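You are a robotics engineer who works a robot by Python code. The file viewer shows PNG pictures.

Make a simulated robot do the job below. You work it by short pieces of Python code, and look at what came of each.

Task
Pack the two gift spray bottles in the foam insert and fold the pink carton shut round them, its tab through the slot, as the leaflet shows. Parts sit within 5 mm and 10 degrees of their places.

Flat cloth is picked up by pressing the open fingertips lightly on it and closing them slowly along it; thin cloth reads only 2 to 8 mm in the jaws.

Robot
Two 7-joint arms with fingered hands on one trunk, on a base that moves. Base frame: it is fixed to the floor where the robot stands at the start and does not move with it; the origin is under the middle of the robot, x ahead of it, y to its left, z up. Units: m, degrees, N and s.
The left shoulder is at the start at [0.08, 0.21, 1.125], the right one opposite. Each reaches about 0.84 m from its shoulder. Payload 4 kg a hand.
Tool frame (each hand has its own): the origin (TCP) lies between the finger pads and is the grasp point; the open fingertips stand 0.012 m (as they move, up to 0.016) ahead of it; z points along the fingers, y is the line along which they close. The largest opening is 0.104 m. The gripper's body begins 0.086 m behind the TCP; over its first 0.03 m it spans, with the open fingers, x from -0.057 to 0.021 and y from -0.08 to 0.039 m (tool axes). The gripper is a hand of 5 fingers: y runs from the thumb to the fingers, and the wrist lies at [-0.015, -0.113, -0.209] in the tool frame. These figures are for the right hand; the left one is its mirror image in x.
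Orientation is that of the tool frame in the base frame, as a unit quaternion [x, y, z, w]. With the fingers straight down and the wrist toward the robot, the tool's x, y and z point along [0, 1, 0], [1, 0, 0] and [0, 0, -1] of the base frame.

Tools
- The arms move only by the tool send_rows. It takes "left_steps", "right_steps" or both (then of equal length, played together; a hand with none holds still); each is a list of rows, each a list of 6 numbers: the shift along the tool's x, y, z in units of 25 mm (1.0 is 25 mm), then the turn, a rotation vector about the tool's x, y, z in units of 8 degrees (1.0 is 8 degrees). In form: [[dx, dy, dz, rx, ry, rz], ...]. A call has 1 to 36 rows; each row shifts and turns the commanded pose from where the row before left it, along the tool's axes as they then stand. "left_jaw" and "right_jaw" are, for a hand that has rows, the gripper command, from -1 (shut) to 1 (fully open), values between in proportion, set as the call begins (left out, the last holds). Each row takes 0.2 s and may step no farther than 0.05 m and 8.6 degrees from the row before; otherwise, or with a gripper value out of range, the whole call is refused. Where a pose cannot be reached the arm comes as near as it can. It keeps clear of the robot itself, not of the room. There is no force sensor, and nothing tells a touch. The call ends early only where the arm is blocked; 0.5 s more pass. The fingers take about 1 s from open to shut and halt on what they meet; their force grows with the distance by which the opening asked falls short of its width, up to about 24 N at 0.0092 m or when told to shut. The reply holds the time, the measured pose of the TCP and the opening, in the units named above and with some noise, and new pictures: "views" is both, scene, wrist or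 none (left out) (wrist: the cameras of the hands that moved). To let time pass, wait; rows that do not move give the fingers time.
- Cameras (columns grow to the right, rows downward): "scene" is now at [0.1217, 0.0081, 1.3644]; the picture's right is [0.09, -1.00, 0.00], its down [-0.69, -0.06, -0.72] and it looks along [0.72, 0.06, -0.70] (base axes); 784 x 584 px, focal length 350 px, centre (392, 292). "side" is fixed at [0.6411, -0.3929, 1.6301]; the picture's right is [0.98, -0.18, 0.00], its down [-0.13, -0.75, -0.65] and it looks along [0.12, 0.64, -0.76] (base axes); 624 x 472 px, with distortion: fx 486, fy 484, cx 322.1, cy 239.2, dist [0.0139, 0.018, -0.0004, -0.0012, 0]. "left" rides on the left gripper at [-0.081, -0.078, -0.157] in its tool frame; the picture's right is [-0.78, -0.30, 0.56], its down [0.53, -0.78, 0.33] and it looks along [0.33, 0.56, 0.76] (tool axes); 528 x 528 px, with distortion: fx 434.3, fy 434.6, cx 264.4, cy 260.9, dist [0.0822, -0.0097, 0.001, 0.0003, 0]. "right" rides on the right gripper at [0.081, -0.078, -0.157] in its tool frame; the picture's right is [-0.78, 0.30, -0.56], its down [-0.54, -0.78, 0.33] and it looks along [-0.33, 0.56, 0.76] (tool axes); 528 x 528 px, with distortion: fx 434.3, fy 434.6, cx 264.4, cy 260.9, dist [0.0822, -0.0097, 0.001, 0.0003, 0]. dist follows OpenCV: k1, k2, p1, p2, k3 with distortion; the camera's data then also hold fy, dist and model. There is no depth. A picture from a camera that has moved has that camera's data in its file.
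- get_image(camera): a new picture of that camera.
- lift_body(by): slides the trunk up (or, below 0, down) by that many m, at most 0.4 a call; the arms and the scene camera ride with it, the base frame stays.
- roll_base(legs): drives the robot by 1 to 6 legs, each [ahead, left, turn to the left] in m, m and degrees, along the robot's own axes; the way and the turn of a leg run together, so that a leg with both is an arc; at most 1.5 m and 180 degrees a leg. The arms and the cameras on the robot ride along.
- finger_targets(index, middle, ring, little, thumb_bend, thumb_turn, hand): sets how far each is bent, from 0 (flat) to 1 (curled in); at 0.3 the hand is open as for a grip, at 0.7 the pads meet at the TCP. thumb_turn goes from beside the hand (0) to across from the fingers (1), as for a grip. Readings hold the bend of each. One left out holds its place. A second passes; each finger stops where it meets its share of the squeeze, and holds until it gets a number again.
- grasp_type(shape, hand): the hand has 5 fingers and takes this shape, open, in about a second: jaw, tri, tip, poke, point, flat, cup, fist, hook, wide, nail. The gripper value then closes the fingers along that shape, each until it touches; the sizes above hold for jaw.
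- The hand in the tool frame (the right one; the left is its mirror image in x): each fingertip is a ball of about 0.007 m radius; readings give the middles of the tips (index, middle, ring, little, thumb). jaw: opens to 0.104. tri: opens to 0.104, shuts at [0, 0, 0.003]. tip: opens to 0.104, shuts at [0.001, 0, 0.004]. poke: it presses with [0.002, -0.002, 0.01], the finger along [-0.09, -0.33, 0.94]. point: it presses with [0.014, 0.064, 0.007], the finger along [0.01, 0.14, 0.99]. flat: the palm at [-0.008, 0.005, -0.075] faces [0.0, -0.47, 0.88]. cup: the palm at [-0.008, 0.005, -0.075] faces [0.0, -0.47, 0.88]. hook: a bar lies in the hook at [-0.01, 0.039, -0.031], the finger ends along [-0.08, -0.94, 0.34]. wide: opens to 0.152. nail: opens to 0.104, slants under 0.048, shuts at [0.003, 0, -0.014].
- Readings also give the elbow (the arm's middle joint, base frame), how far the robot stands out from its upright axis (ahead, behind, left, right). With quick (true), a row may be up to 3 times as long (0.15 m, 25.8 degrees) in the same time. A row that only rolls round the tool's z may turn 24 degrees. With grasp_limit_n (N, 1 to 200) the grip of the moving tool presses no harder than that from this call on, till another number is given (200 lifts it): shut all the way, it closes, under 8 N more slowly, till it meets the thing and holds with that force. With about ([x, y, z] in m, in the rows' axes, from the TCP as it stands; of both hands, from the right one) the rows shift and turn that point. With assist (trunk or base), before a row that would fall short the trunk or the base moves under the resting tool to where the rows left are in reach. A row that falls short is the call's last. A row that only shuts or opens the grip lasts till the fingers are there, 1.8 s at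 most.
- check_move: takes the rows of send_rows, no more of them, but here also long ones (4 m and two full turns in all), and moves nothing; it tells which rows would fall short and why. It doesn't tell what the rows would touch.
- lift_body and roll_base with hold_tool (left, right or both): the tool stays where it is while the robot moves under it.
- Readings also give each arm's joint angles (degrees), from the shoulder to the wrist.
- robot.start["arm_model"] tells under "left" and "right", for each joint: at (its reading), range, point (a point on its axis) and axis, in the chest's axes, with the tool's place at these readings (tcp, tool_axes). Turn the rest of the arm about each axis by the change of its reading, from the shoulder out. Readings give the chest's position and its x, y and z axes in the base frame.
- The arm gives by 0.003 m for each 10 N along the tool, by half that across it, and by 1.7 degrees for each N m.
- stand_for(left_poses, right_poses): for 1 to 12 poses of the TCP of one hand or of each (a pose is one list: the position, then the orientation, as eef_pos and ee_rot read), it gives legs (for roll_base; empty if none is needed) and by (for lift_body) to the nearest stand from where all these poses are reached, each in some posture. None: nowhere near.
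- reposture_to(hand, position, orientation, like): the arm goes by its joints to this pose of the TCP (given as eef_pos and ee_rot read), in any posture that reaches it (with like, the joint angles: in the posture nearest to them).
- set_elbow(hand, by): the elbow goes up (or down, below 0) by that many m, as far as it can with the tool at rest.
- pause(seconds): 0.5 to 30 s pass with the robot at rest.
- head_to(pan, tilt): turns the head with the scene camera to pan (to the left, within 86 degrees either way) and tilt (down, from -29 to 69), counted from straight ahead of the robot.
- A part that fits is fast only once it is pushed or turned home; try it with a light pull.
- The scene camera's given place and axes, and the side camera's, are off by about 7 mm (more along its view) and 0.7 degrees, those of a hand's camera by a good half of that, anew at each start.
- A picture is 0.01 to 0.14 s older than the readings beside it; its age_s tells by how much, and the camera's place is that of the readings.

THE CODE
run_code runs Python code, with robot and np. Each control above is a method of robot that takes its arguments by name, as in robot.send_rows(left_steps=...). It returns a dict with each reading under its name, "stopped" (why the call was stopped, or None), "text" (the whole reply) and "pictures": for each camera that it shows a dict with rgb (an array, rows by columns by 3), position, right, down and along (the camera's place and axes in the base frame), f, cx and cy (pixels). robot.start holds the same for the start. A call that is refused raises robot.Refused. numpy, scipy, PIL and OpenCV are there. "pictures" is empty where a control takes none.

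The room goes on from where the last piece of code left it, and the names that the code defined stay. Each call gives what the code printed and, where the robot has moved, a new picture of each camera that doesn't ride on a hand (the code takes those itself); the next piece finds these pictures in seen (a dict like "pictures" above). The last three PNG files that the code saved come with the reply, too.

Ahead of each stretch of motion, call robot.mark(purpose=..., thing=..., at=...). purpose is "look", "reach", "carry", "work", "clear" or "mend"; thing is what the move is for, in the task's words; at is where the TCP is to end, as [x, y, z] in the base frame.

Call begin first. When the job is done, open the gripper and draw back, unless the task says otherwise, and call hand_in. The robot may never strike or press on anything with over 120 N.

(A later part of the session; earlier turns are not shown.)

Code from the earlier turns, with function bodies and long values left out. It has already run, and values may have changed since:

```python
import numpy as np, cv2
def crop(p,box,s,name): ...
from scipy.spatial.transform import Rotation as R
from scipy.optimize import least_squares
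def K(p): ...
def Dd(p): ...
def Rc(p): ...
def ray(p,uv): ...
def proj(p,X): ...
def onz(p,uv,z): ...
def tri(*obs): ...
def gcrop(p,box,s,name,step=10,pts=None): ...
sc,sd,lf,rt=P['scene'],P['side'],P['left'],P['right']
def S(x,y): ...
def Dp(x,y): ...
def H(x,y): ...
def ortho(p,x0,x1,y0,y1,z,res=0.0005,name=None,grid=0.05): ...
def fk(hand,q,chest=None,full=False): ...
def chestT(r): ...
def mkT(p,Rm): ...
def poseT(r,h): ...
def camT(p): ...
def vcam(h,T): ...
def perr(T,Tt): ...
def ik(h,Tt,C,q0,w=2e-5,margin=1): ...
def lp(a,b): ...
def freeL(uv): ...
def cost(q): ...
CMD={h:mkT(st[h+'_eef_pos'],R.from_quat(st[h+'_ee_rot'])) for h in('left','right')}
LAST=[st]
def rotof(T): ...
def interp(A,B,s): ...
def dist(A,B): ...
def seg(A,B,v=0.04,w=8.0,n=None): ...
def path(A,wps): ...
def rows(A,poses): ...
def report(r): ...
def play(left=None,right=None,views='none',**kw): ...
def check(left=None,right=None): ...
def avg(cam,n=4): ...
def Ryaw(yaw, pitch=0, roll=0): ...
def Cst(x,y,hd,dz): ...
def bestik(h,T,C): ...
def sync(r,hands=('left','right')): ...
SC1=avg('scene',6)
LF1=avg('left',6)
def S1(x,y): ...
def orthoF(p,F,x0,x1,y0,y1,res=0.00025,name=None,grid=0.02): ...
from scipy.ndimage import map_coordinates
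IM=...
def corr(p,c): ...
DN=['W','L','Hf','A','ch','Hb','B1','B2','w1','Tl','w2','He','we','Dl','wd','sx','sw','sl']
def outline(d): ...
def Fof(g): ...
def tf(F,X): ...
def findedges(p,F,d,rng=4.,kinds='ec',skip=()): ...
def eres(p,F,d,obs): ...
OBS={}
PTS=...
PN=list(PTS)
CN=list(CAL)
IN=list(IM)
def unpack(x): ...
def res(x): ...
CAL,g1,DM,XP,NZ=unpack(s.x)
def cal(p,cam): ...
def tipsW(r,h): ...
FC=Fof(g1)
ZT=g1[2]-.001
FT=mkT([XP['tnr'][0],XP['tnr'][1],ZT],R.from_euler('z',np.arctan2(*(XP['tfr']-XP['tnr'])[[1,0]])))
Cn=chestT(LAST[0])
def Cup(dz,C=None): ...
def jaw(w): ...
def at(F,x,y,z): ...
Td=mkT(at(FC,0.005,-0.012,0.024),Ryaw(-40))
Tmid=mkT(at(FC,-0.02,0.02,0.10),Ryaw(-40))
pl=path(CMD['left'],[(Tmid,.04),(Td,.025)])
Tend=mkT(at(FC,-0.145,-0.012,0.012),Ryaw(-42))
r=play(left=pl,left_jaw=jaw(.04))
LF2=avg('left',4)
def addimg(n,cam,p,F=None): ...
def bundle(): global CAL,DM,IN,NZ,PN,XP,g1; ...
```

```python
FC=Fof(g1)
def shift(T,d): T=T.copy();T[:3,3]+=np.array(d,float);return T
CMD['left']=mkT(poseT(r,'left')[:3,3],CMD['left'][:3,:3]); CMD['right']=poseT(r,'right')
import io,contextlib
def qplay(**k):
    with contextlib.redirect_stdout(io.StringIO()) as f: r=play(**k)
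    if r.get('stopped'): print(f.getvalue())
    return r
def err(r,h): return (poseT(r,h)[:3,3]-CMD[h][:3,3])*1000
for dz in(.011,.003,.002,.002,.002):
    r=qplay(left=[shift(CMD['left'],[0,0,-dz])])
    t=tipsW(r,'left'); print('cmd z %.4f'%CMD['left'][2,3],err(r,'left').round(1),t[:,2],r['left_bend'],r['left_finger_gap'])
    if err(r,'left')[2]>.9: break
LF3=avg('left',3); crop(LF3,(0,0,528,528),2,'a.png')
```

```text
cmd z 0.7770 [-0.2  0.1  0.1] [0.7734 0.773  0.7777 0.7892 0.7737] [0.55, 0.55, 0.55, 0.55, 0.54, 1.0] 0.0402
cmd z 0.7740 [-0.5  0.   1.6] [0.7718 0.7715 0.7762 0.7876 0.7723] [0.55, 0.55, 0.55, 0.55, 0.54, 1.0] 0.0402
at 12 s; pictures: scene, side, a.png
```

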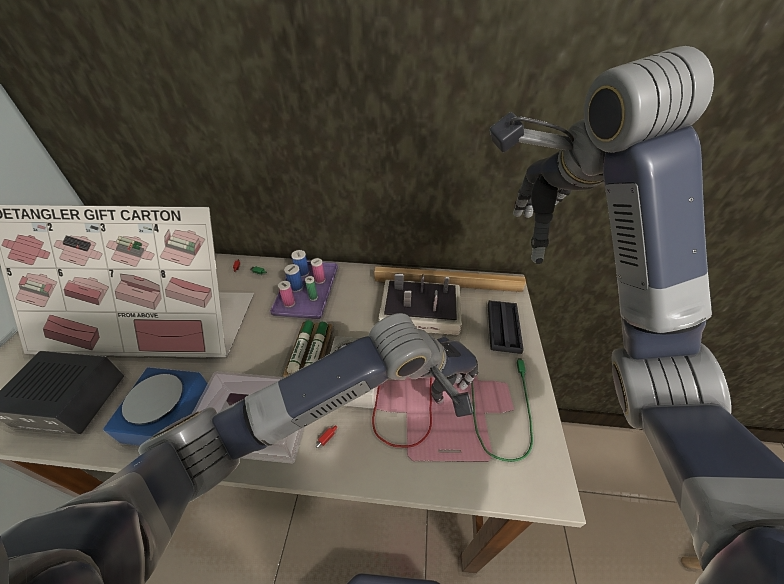

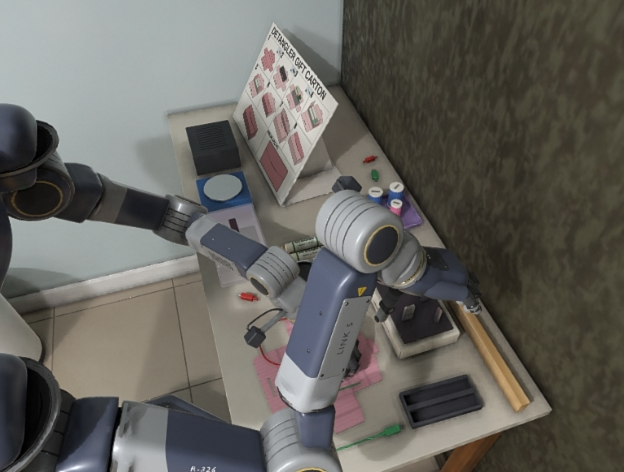

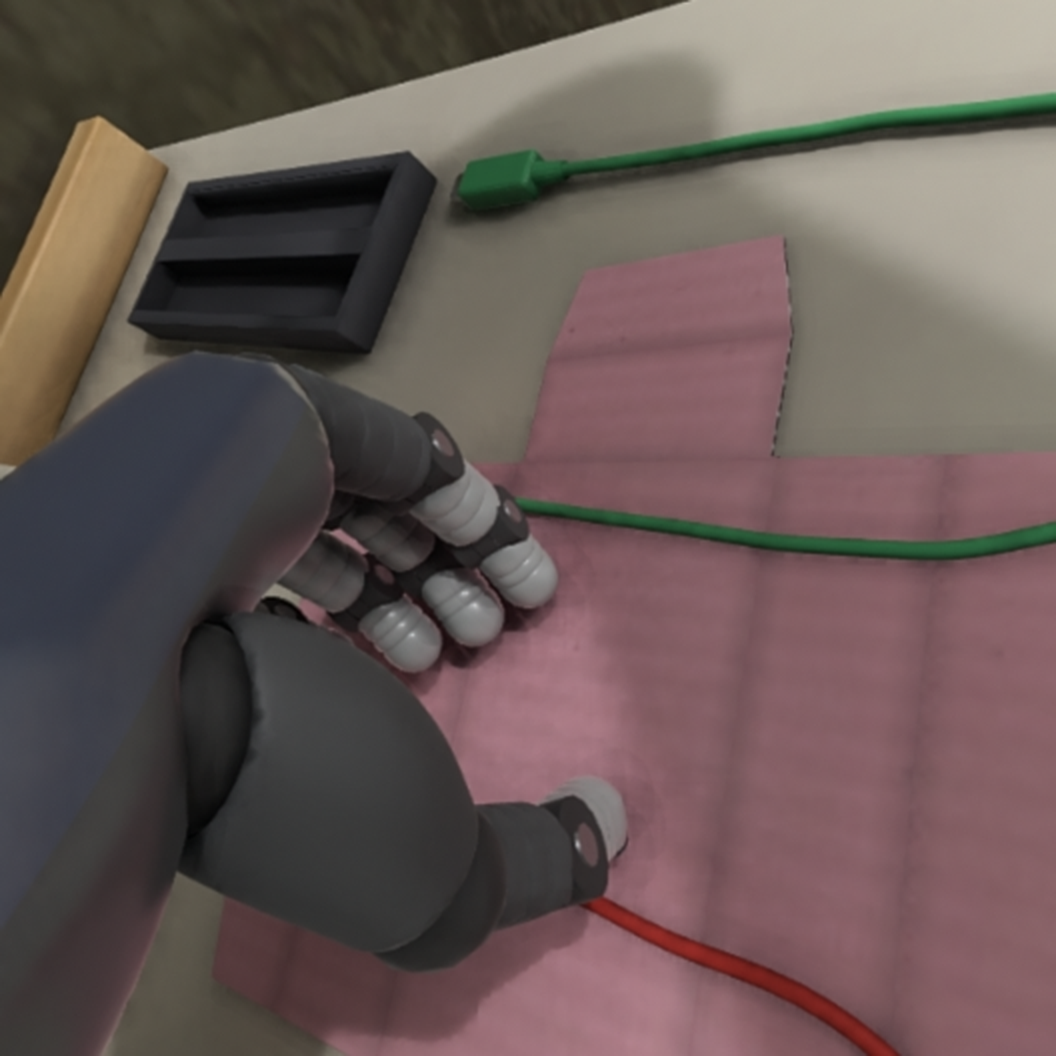

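```python
ex,ey=FT[:3,0],FT[:3,1]; ez=np.array([0,0,1.])
T1=shift(CMD['left'],-ex*.02-ey*.002)
robot.mark(purpose='work',thing='pink carton',at=T1[:3,3].tolist())
r=play(left=seg(CMD['left'],T1,v=.007))
LF4=avg('left',3); crop(LF4,(0,0,528,528),2,'a.png')
SC3=avg('scene',3); crop(SC3,(350,330,560,500),5,'b.png')
```

```text
left pos [0.7118 0.0141 0.7755] err mm [-0.3  1.1  1.5] deg 0.2 gap 0.0402 q [14.8, 40.9, -70.9, 93.2, 31.0, -68.6, 13.9]
right pos [ 0.8476 -0.0511  1.0655] err mm [-0.2  0.   0.2] deg 0.0 gap 0.1038 q [13.7, 72.0, -25.3, 87.8, 24.6, -115.5, 22.1]
at 13 s; pictures: scene, side, a.png, b.png
```

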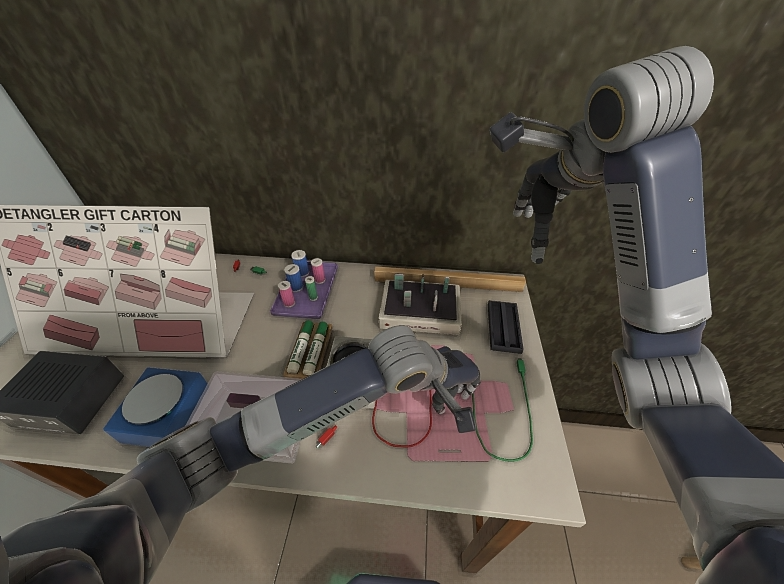

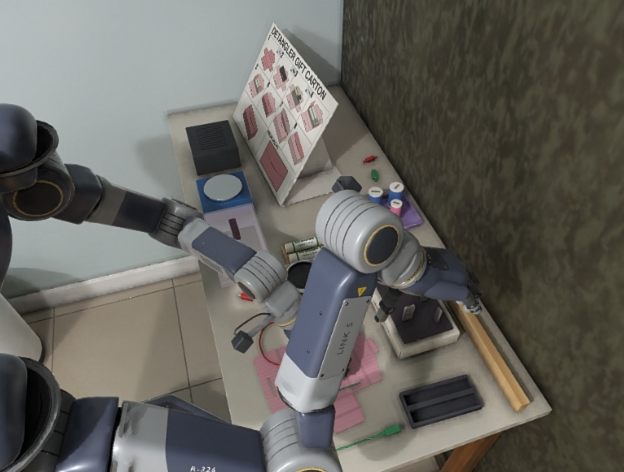

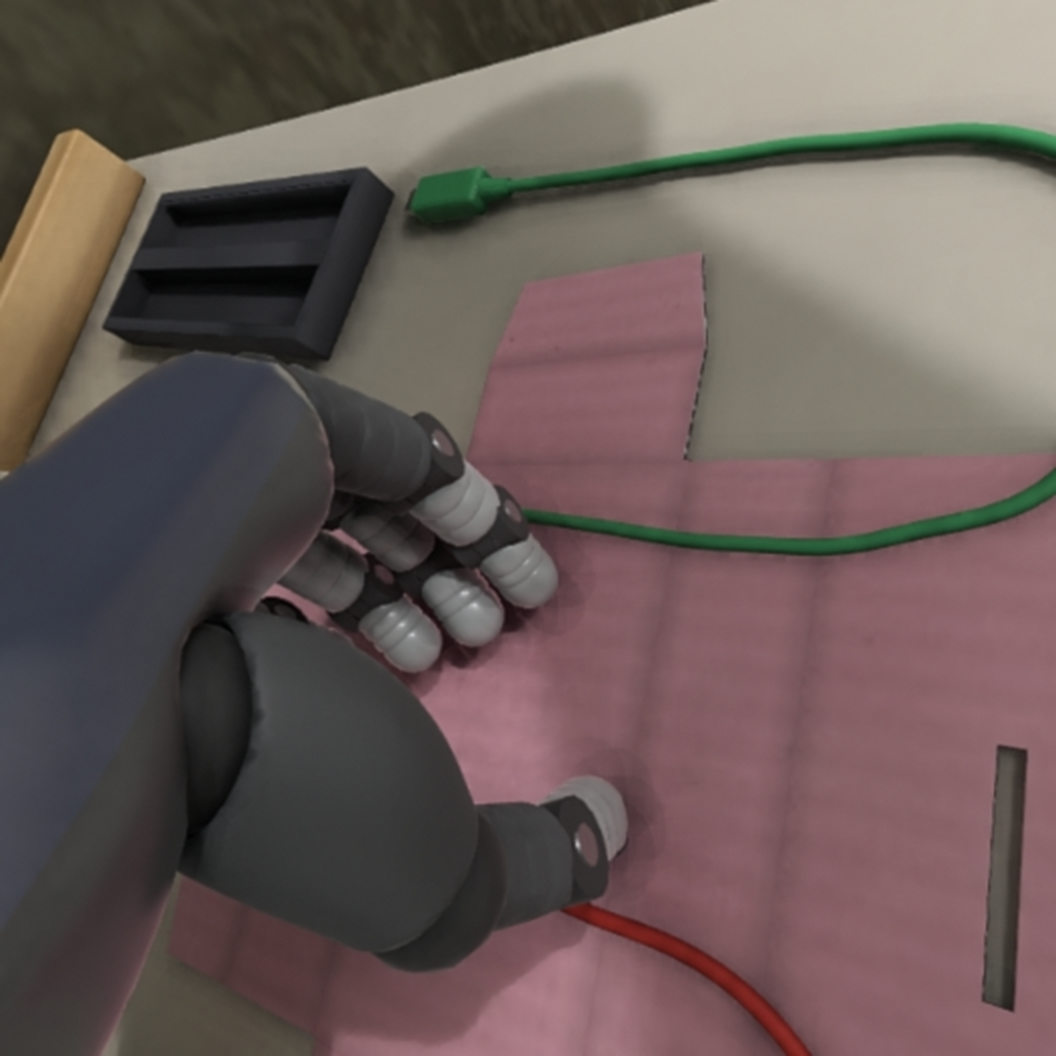

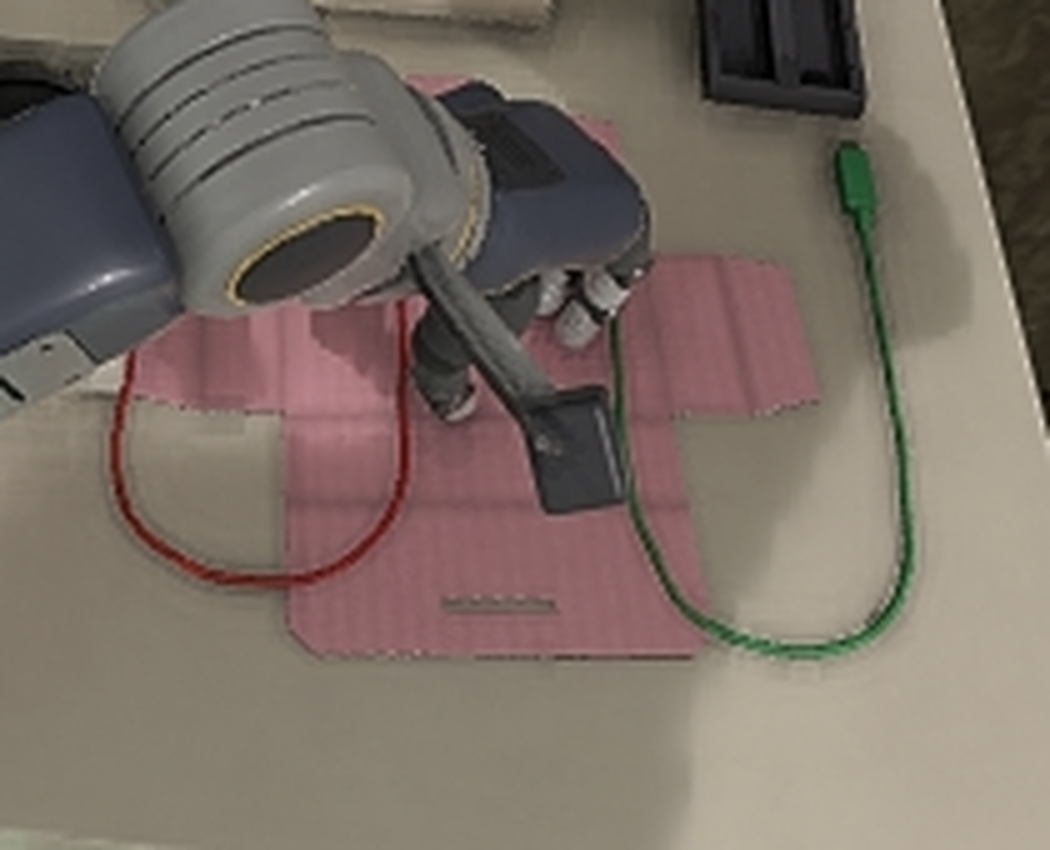

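```python
def fitpose(views,g,rgs=(8,5,3,2.5),skip=(),zfix=True,verbose=True):
    g=np.array(g,float); gi=g.copy()
    for rg in rgs:
        obs=[(p,findedges(p,Fof(g),DM,rg,'e',skip)) for p in views]; obs=[o for o in obs if len(o[1])>2]
        s=least_squares(lambda x:np.concatenate([eres(p,Fof(x),DM,ob) for p,ob in obs]+[(x-gi)*[10,10,1e5 if zfix else 10,3]]),g,loss='soft_l1',f_scale=.4,x_scale=[.001,.001,.001,.01]); g=s.x
    if verbose: print('pose',g[:3],round(np.degrees(g[3]),2),'table',(np.linalg.inv(FT)@Fof(g))[:2,3],[(len(ob),round(np.median(np.abs(eres(p,Fof(g),DM,ob))),2)) for p,ob in obs])
    return g
for p,c in((SC1,'scene'),(SC3,'scene'),(LF3,'left'),(LF4,'left')): fitpose([cal(p,c)],g1)
def intool(h,uv,x):
    p=cal(vcam(h,np.eye(4)),h); o,d=ray(p,uv); return o+d*(x-o[0])/d[0]
print('jaw .04: DIP',intool('left',(256,255),-.014),'PIP',intool('left',(221,221.5),-.0155),'thumb IP',intool('left',(293.5,422),-.009),'nail end',intool('left',(313,418),-.004))
print('open: DIP',intool('left',H(484,452),-.0135),'PIP',intool('left',H(433,430),-.015),'thumb IP',intool('left',H(622,941),-.009))
```

```text
pose [0.7236 0.0297 0.7618] 13.36 table [0.1836 0.2074] [(229, np.float64(0.09))]
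pose [0.7236 0.0296 0.7618] 13.26 table [0.1835 0.2073] [(154, np.float64(0.08))]
pose [0.7231 0.0308 0.7618] 13.29 table [0.1832 0.2086] [(91, np.float64(0.22))]
pose [0.723  0.0302 0.7618] 13.54 table [0.183 0.208] [(97, np.float64(0.22))]
jaw .04: DIP [-0.014   0.0353 -0.0093] PIP [-0.0155  0.0418 -0.0329] thumb IP [-0.009  -0.0381 -0.0177] nail end [-0.004  -0.0332  0.0083]
open: DIP [-0.0135  0.0524 -0.0116] PIP [-0.015   0.0455 -0.0342] thumb IP [-0.009  -0.0532 -0.0173]
at 13 s; pictures: none, as the robot has not moved
```

```python
T2=mkT(at(FT,0.213,0.190,0)*[1,1,0]+[0,0,.7745],Ryaw(-2))
Tm=shift(interp(CMD['left'],T2,.25),[0,0,.012]); Tm2=shift(T2,[0,0,.010])
pl=path(CMD['left'],[Tm,Tm2,(T2,.006)])
_=check(left=pl+seg(T2,shift(T2,-ex*.15)))
robot.mark(purpose='reach',thing='pink carton',at=T2[:3,3].tolist())
r=play(left=pl,left_jaw=jaw(.096))
print(r['left_fingertips'],tipsW(r,'left')[:,2])
for dz in(.002,.0015,.0015,.0015):
    if err(r,'left')[2]>.9: break
    r=qplay(left=[shift(CMD['left'],[0,0,-dz])])
    t=tipsW(r,'left'); print('cmd z %.4f'%CMD['left'][2,3],err(r,'left').round(1),t[:,2],r['left_bend'],r['left_finger_gap'])
LF3=avg('left',3); crop(LF3,(0,0,528,528),2,'a.png')
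```

```text
every row is in reach
left fingertips at the last pose, as now bent (base frame): [[0.632, -0.011, 0.772], [0.633, 0.006, 0.772], [0.634, 0.022, 0.776], [0.636, 0.037, 0.788], [0.577, -0.003, 0.773]]
left pos [0.754  0.0161 0.7768] err mm [-1.2 -0.5  2.3] deg 0.3 gap 0.095 q [-1.1, 42.8, -62.6, 84.7, 8.4, -82.0, 54.0]
right pos [ 0.8463 -0.0513  1.0658] err mm [-1.5 -0.2  0.5] deg 0.0 gap 0.1038 q [13.7, 72.0, -25.3, 87.9, 24.6, -115.5, 22.1]
[[-0.0063, 0.0551, 0.004], [0.0108, 0.0542, 0.0038], [0.0273, 0.0547, 0.0008], [0.0429, 0.0545, -0.0183], [0.0, -0.0562, 0.0029]] [0.7728 0.7729 0.7758 0.7948 0.774 ]
at 15 s; pictures: scene, side, a.png
```

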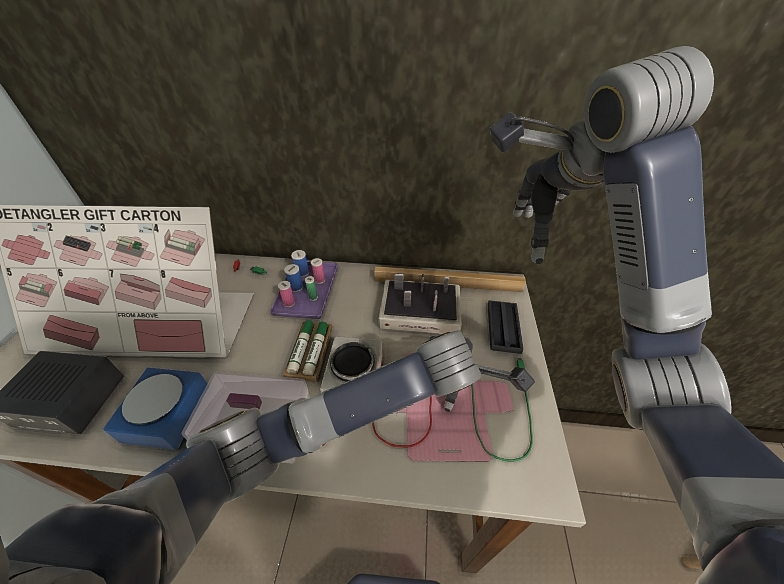

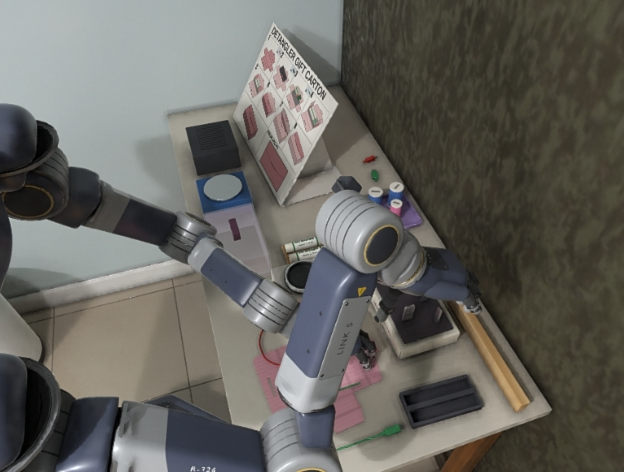

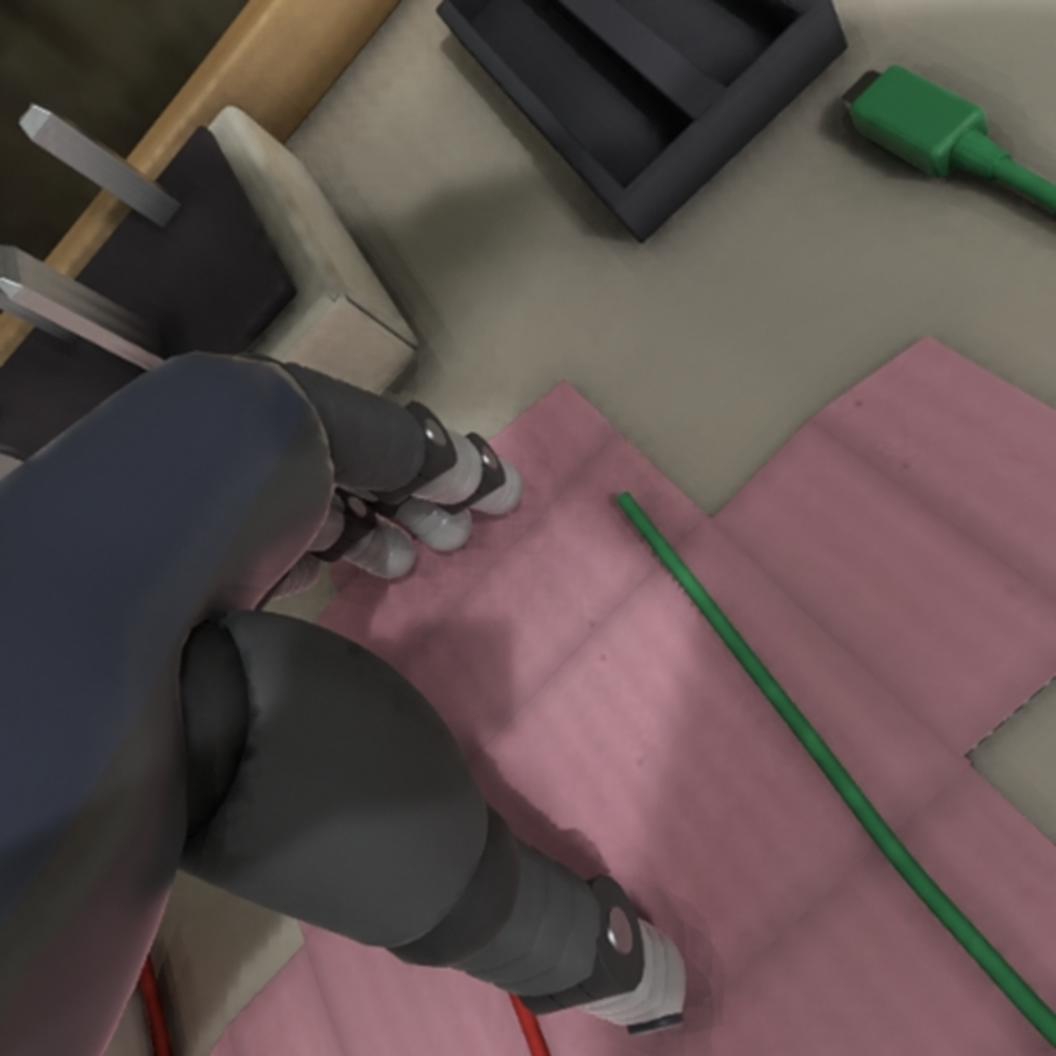

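```python
T1=shift(CMD['left'],-ex*.02)
robot.mark(purpose='work',thing='pink carton',at=T1[:3,3].tolist())
r=play(left=seg(CMD['left'],T1,v=.007)); print(tipsW(r,'left')[:,2],r['left_fingertips'])
LF4=avg('left',3); crop(LF4,(0,0,528,528),2,'a.png')
SC3=avg('scene',3); crop(SC3,(350,330,560,500),5,'b.png')
gA=fitpose([cal(SC3,'scene')],g1,rgs=(12,8,4,2.5))
```

```text
left pos [0.7353 0.0138 0.777 ] err mm [-0.1  0.   2.5] deg 0.3 gap 0.095 q [0.0, 41.4, -64.9, 88.6, 7.3, -84.3, 56.0]
right pos [ 0.8462 -0.0513  1.0659] err mm [-1.6 -0.2  0.6] deg 0.0 gap 0.1038 q [13.7, 72.1, -25.2, 87.7, 24.7, -115.6, 22.1]
[0.7731 0.7732 0.7762 0.7952 0.774 ] [[-0.0063, 0.0551, 0.004], [0.0108, 0.0542, 0.0038], [0.0273, 0.0547, 0.0008], [0.0429, 0.0545, -0.0183], [0.0, -0.0562, 0.0029]]
pose [0.7237 0.0298 0.7618] 13.4 table [0.1837 0.2075] [(129, np.float64(0.09))]
at 16 s; pictures: scene, side, a.png, b.png
```

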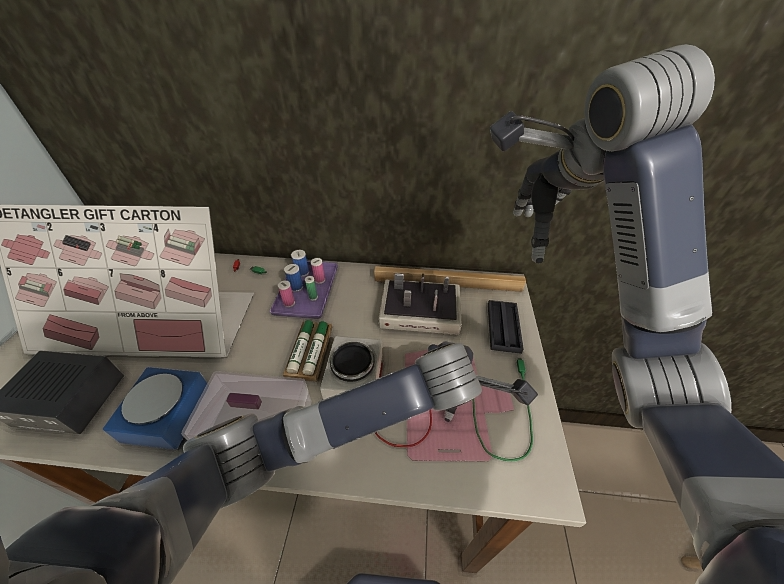

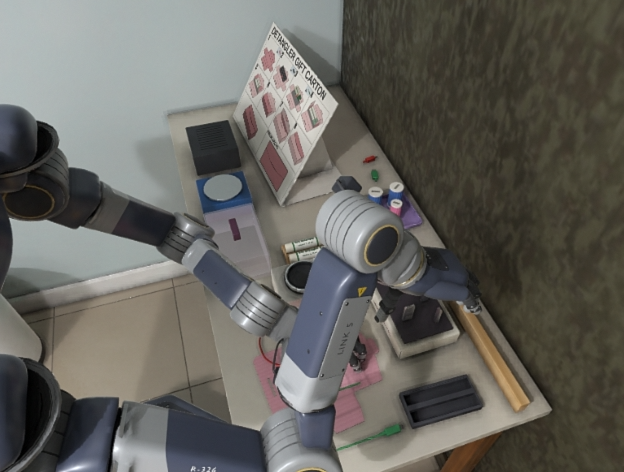

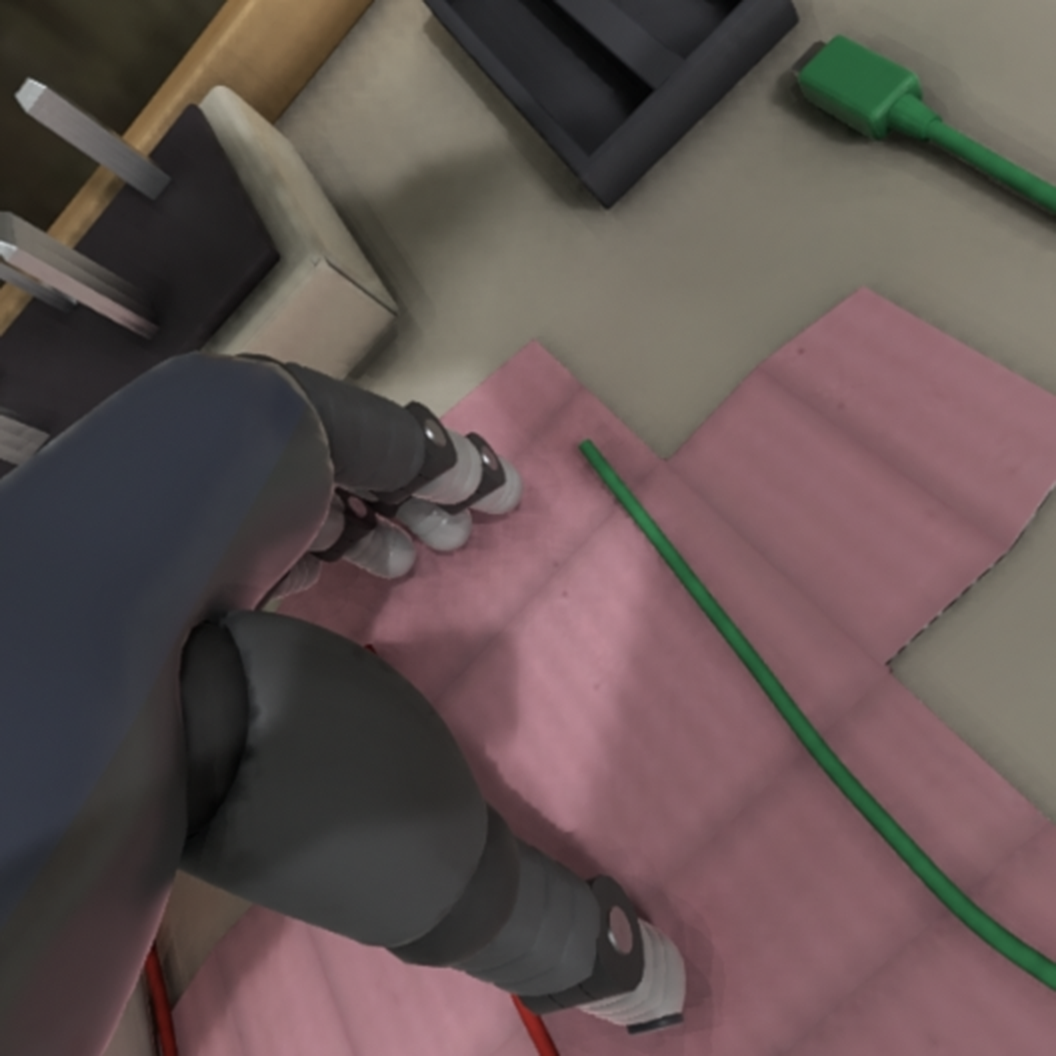

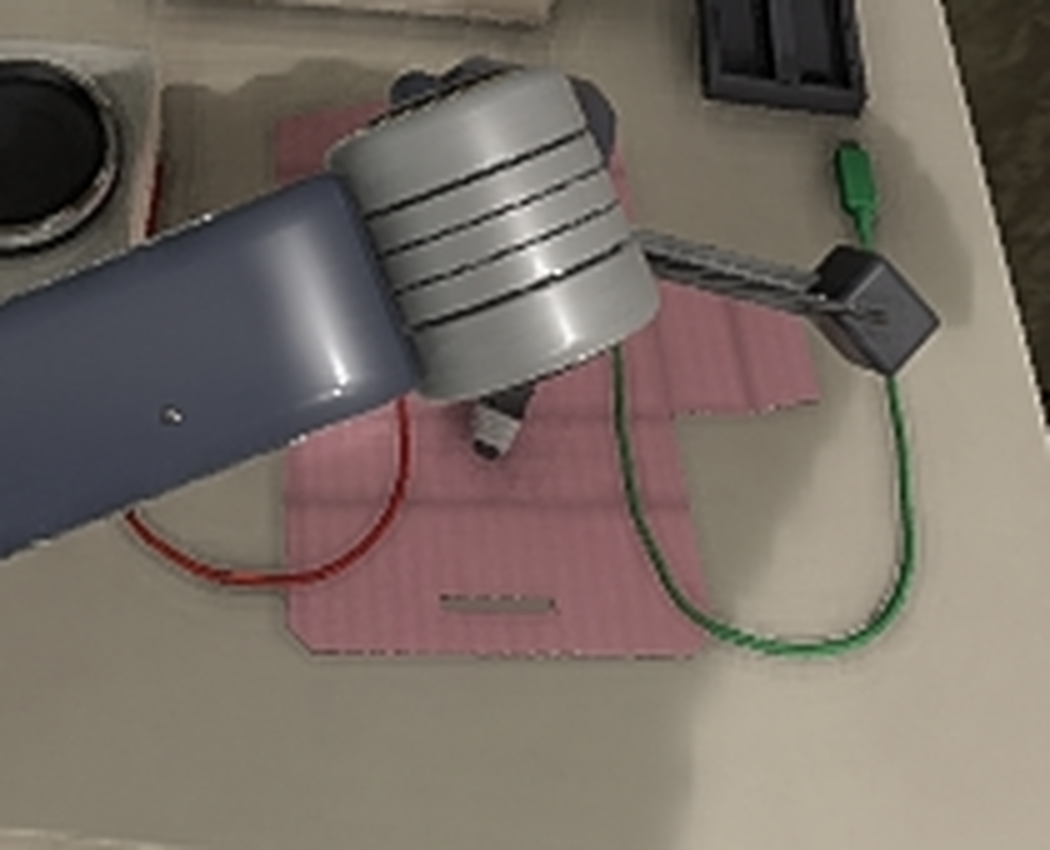

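```python
T0=shift(CMD['left'],[0,0,.0035])
T1=shift(T0,-ex*.018-ey*.024)
robot.mark(purpose='work',thing='green lead on the carton',at=T1[:3,3].tolist())
r=play(left=[T0]+seg(T0,T1,v=.008)); print(tf(np.linalg.inv(FT),tipsW(r,'left')),tipsW(r,'left')[:,2])
LF4=avg('left',3); crop(LF4,(0,0,528,528),2,'a.png');crop(LF4,(180,160,380,330),6,'b.png')
```

```text
left pos [ 0.7199 -0.0116  0.7812] err mm [-1.   0.9  3.2] deg 0.2 gap 0.095 q [-5.2, 42.0, -64.3, 88.2, 6.2, -86.9, 59.6]
right pos [ 0.8464 -0.0514  1.0658] err mm [-1.4 -0.3  0.5] deg 0.0 gap 0.1038 q [13.7, 72.1, -25.2, 87.7, 24.7, -115.6, 22.1]
[[0.2273 0.1511 0.0154]
 [0.2294 0.1681 0.0156]
 [0.2328 0.1843 0.0185]
 [0.2353 0.1997 0.0376]
 [0.1188 0.1769 0.0165]] [0.7772 0.7774 0.7803 0.7994 0.7783]
at 17 s; pictures: scene, side, a.png, b.png
```

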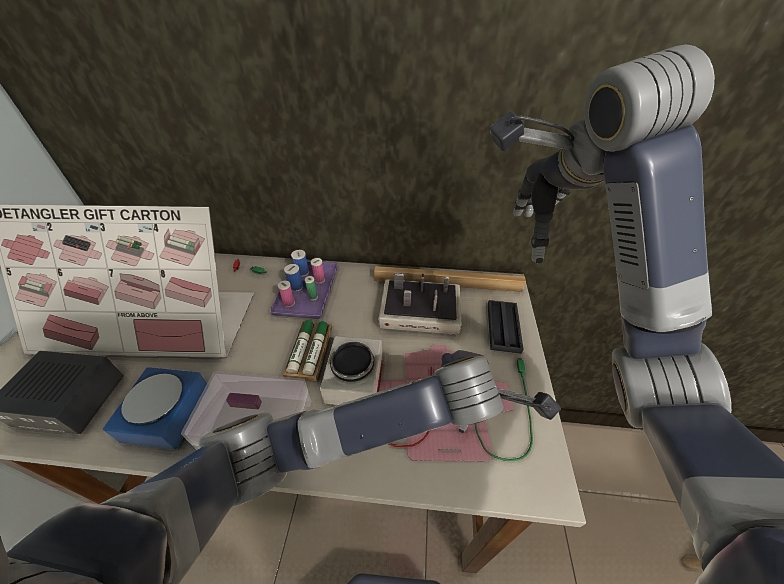

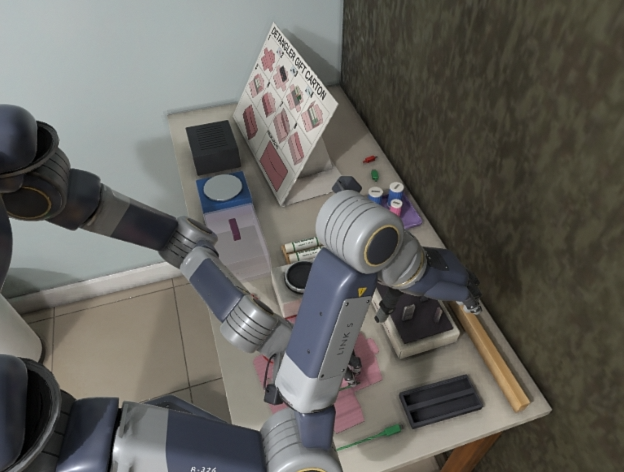

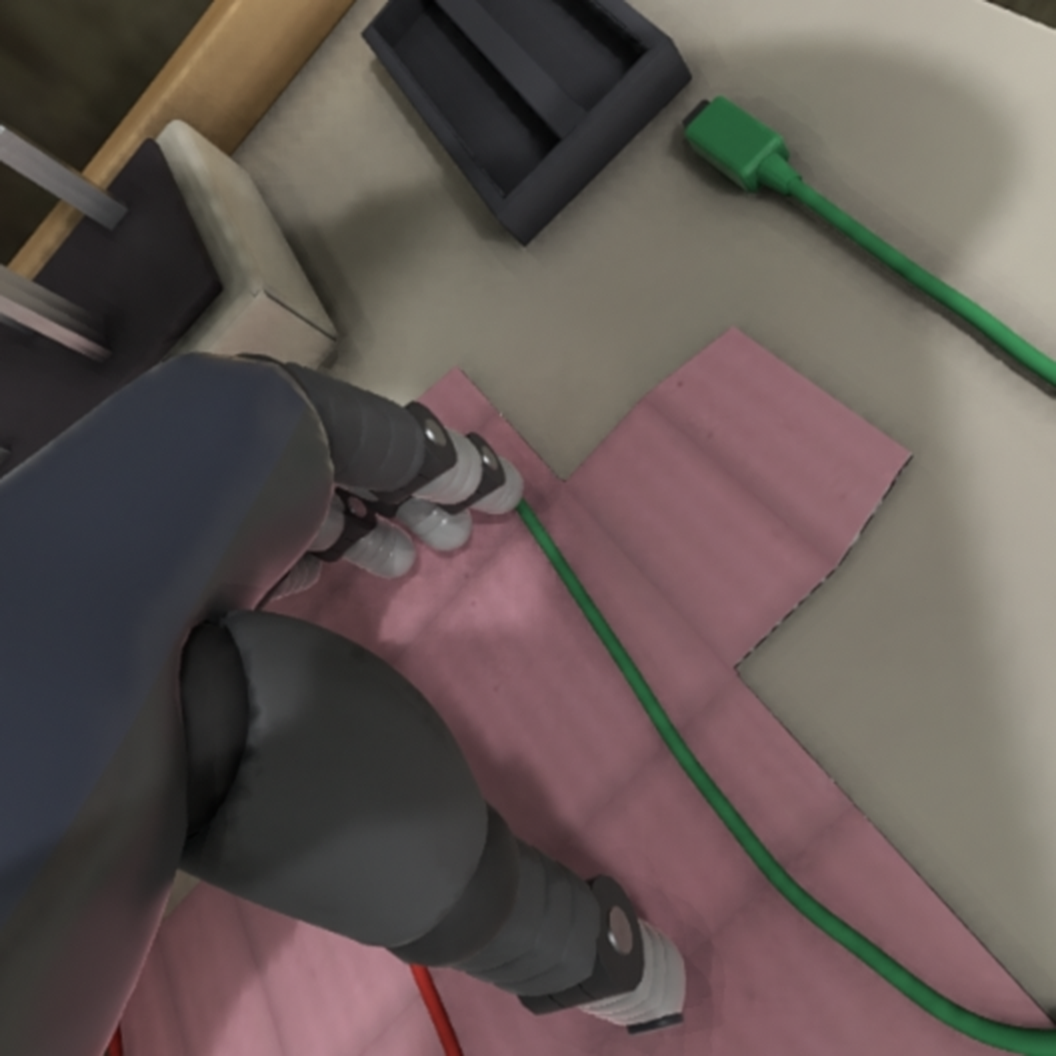

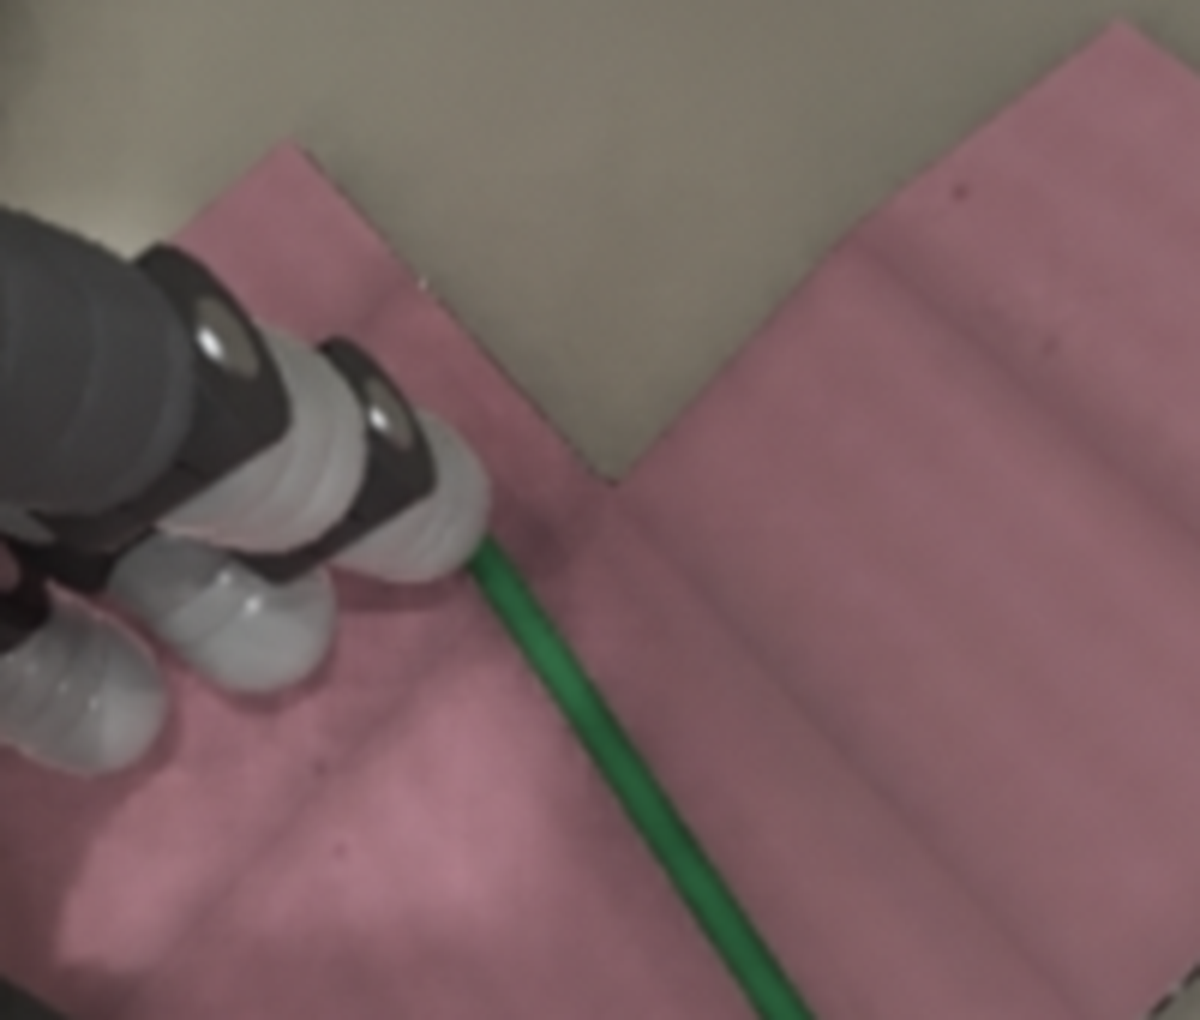

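```python
FT[2,3]=0.7635
def leadline(p,z,col,xs,y0,y1):
    out=[]
    rgb=p['rgb'].astype(float); m=(rgb[...,1]-rgb[...,0]) if col=='g' else (rgb[...,0]-rgb[...,1]*2.2)
    for x in xs:
        ys=np.arange(y0,y1,.0001); X=tf(FT,np.c_[np.full(len(ys),x),ys,np.zeros(len(ys))]); X[:,2]=z
        uv=proj(p,X); v=np.maximum(map_coordinates(m,[uv[:,1],uv[:,0]],order=1)-5,0)
        out.append(round(float((v*ys).sum()/v.sum()*1000),1) if v.sum()>0 else None)
    return out
xs=np.arange(.11,.245,.015)
for n,p,c in(('SC1',SC1,'scene'),('rt0',rt,'right'),('LF1',LF1,'left'),('LF2',LF2,'left'),('LF3',LF3,'left'),('LF4',LF4,'left')):
    print(n,leadline(cal(p,c),.766,'g',xs,.135,.17))
SD3=avg('side',4);SC3=avg('scene',4)
d=np.abs(SD3['rgb'].astype(int)-sd['rgb']).sum(2)
crop(SD3,(240,290,440,470),6,'a.png')
```

```text
SC1 [147.4, None, None, None, None, None, None, None, None, None]
rt0 [146.4, 149.9, 151.2, 151.7, 151.5, 151.6, 151.6, 151.6, 151.6, None]
LF1 [149.4, 152.9, 154.2, 154.8, 154.6, 154.6, 154.4, 154.0, 153.5, None]
LF2 [147.2, 150.7, 152.1, 152.6, 152.3, 152.3, 152.3, 152.1, None, None]
LF3 [None, 148.7, 150.0, 150.6, 150.3, 150.3, 150.3, 150.3, 150.5, None]
LF4 [146.5, 150.1, 151.5, 152.1, 151.8, 151.8, 151.9, 152.0, None, None]
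at 17 s; pictures: a.png
```

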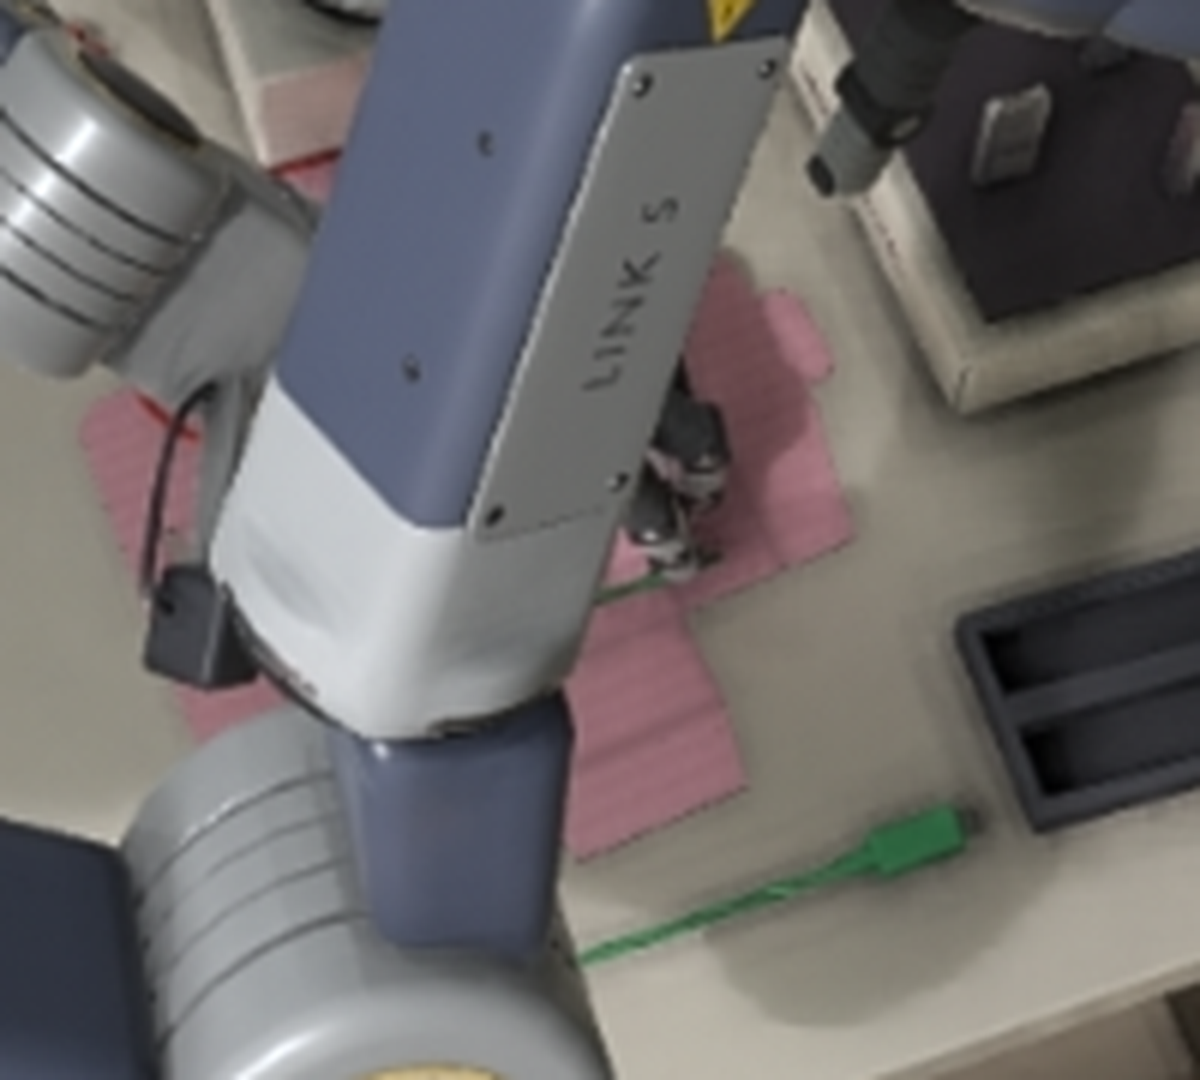

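```python
_res0=res
def res(x): return np.r_[_res0(x),(x[26]-.765)/.0005]
bundle(); FC=Fof(g1)
FT=mkT([XP['tnr'][0],XP['tnr'][1],g1[2]-.001],R.from_euler('z',np.arctan2(*(XP['tfr']-XP['tnr'])[[1,0]]))); ex,ey=FT[:3,0],FT[:3,1]
XS=-DM['W']/2-DM['Hf']-DM['sx']; YAW=np.degrees(g1[3])
Ts=mkT(at(FC,XS-.02,0,.035),Ryaw(YAW))
pl=path(CMD['left'],[shift(interp(CMD['left'],Ts,.1),[0,0,.015]),Ts]); _=check(left=pl)
robot.mark(purpose='reach',thing='slot of the pink carton',at=Ts[:3,3].tolist())
r=play(left=pl)
r=robot.grasp_type(shape='nail',hand='left'); print(r['left_fingertips'],r['left_bend'],r['left_finger_gap'])
r=play(left=seg(CMD['left'],shift(Ts,[0,0,-.012]),n=3),left_jaw=jaw(.03)); print(r['left_fingertips'],r['left_bend'],r['left_finger_gap'])
LF5=avg('left',3); gcrop(LF5,(0,0,528,528),2,'a.png',step=50,pts=proj(cal(LF5,'left'),tipsW(r,'left')))
```

```text
scene [-0.6 -1.9 -5.2] [-0.49  0.41  0.02] [2.4 2.2 1.5]
side [ 1.4 -0.7 -4.1] [0.52 0.37 0.06] [3.8 3.9 2.5]
left [-0.8 -2.3  0.8] [-0.25 -0.04  0.43] [1.3 1.3 0.9]
right [-0.2 -1.1 -2.3] [0.07 0.31 0.01] [2.  1.7 1.3]
[0.7229 0.03   0.7649 0.2345] 13.43868925148849 [0.0013 0.0014 0.0005 0.002 ]
{'W': 70.3, 'L': 142.2, 'Hf': 32.4, 'A': 51.0, 'ch': 8.3, 'Hb': 34.5, 'B1': 25.2, 'B2': 35.5, 'w1': 25.2, 'Tl': 13.7, 'w2': 18.0, 'He': 29.9, 'we': 33.4, 'Dl': 25.9, 'wd': 27.5, 'sx': 34.0, 'sw': 4.2, 'sl': 38.0}
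every row is in reach
left fingertips at the last pose, as now bent (base frame): [[0.658, 0.009, 0.798], [0.654, 0.025, 0.798], [0.65, 0.041, 0.801], [0.646, 0.056, 0.82], [0.55, -0.011, 0.799]]
left pos [0.6028 0.0015 0.8009] err mm [-2.  -0.3  1. ] deg 0.6 gap 0.095 q [-10.6, 33.0, -68.3, 106.0, -7.0, -112.7, 78.7]
right pos [ 0.8461 -0.0513  1.0659] err mm [-1.7 -0.2  0.6] deg 0.0 gap 0.1038 q [13.7, 72.1, -25.3, 87.7, 24.7, -115.5, 22.1]
[[0.0001, 0.0536, 0.0043], [0.0091, -0.0026, -0.041], [0.0243, -0.0063, -0.0532], [0.0356, -0.0088, -0.055], [0.0004, -0.0593, 0.0026]] [0.33, 0.9, 0.94, 0.92, 0.34, 0.98] 0.095
left pos [0.6036 0.0023 0.7903] err mm [-1.2  0.5  2.4] deg 0.2 gap 0.0407 q [-9.3, 32.3, -70.5, 104.9, -7.0, -111.0, 79.7]
right pos [ 0.8464 -0.0513  1.0658] err mm [-1.4 -0.2  0.5] deg 0.0 gap 0.1038 q [13.7, 72.1, -25.2, 87.7, 24.7, -115.5, 22.1]
[[-0.0016, 0.026, -0.0127], [0.0094, -0.0044, -0.0474], [0.0255, -0.007, -0.0564], [0.0367, -0.0077, -0.0621], [-0.0004, -0.0254, -0.0138]] [0.65, 0.93, 0.95, 0.96, 0.41, 1.0] 0.0407
at 21 s; pictures: scene, side, a.png
```

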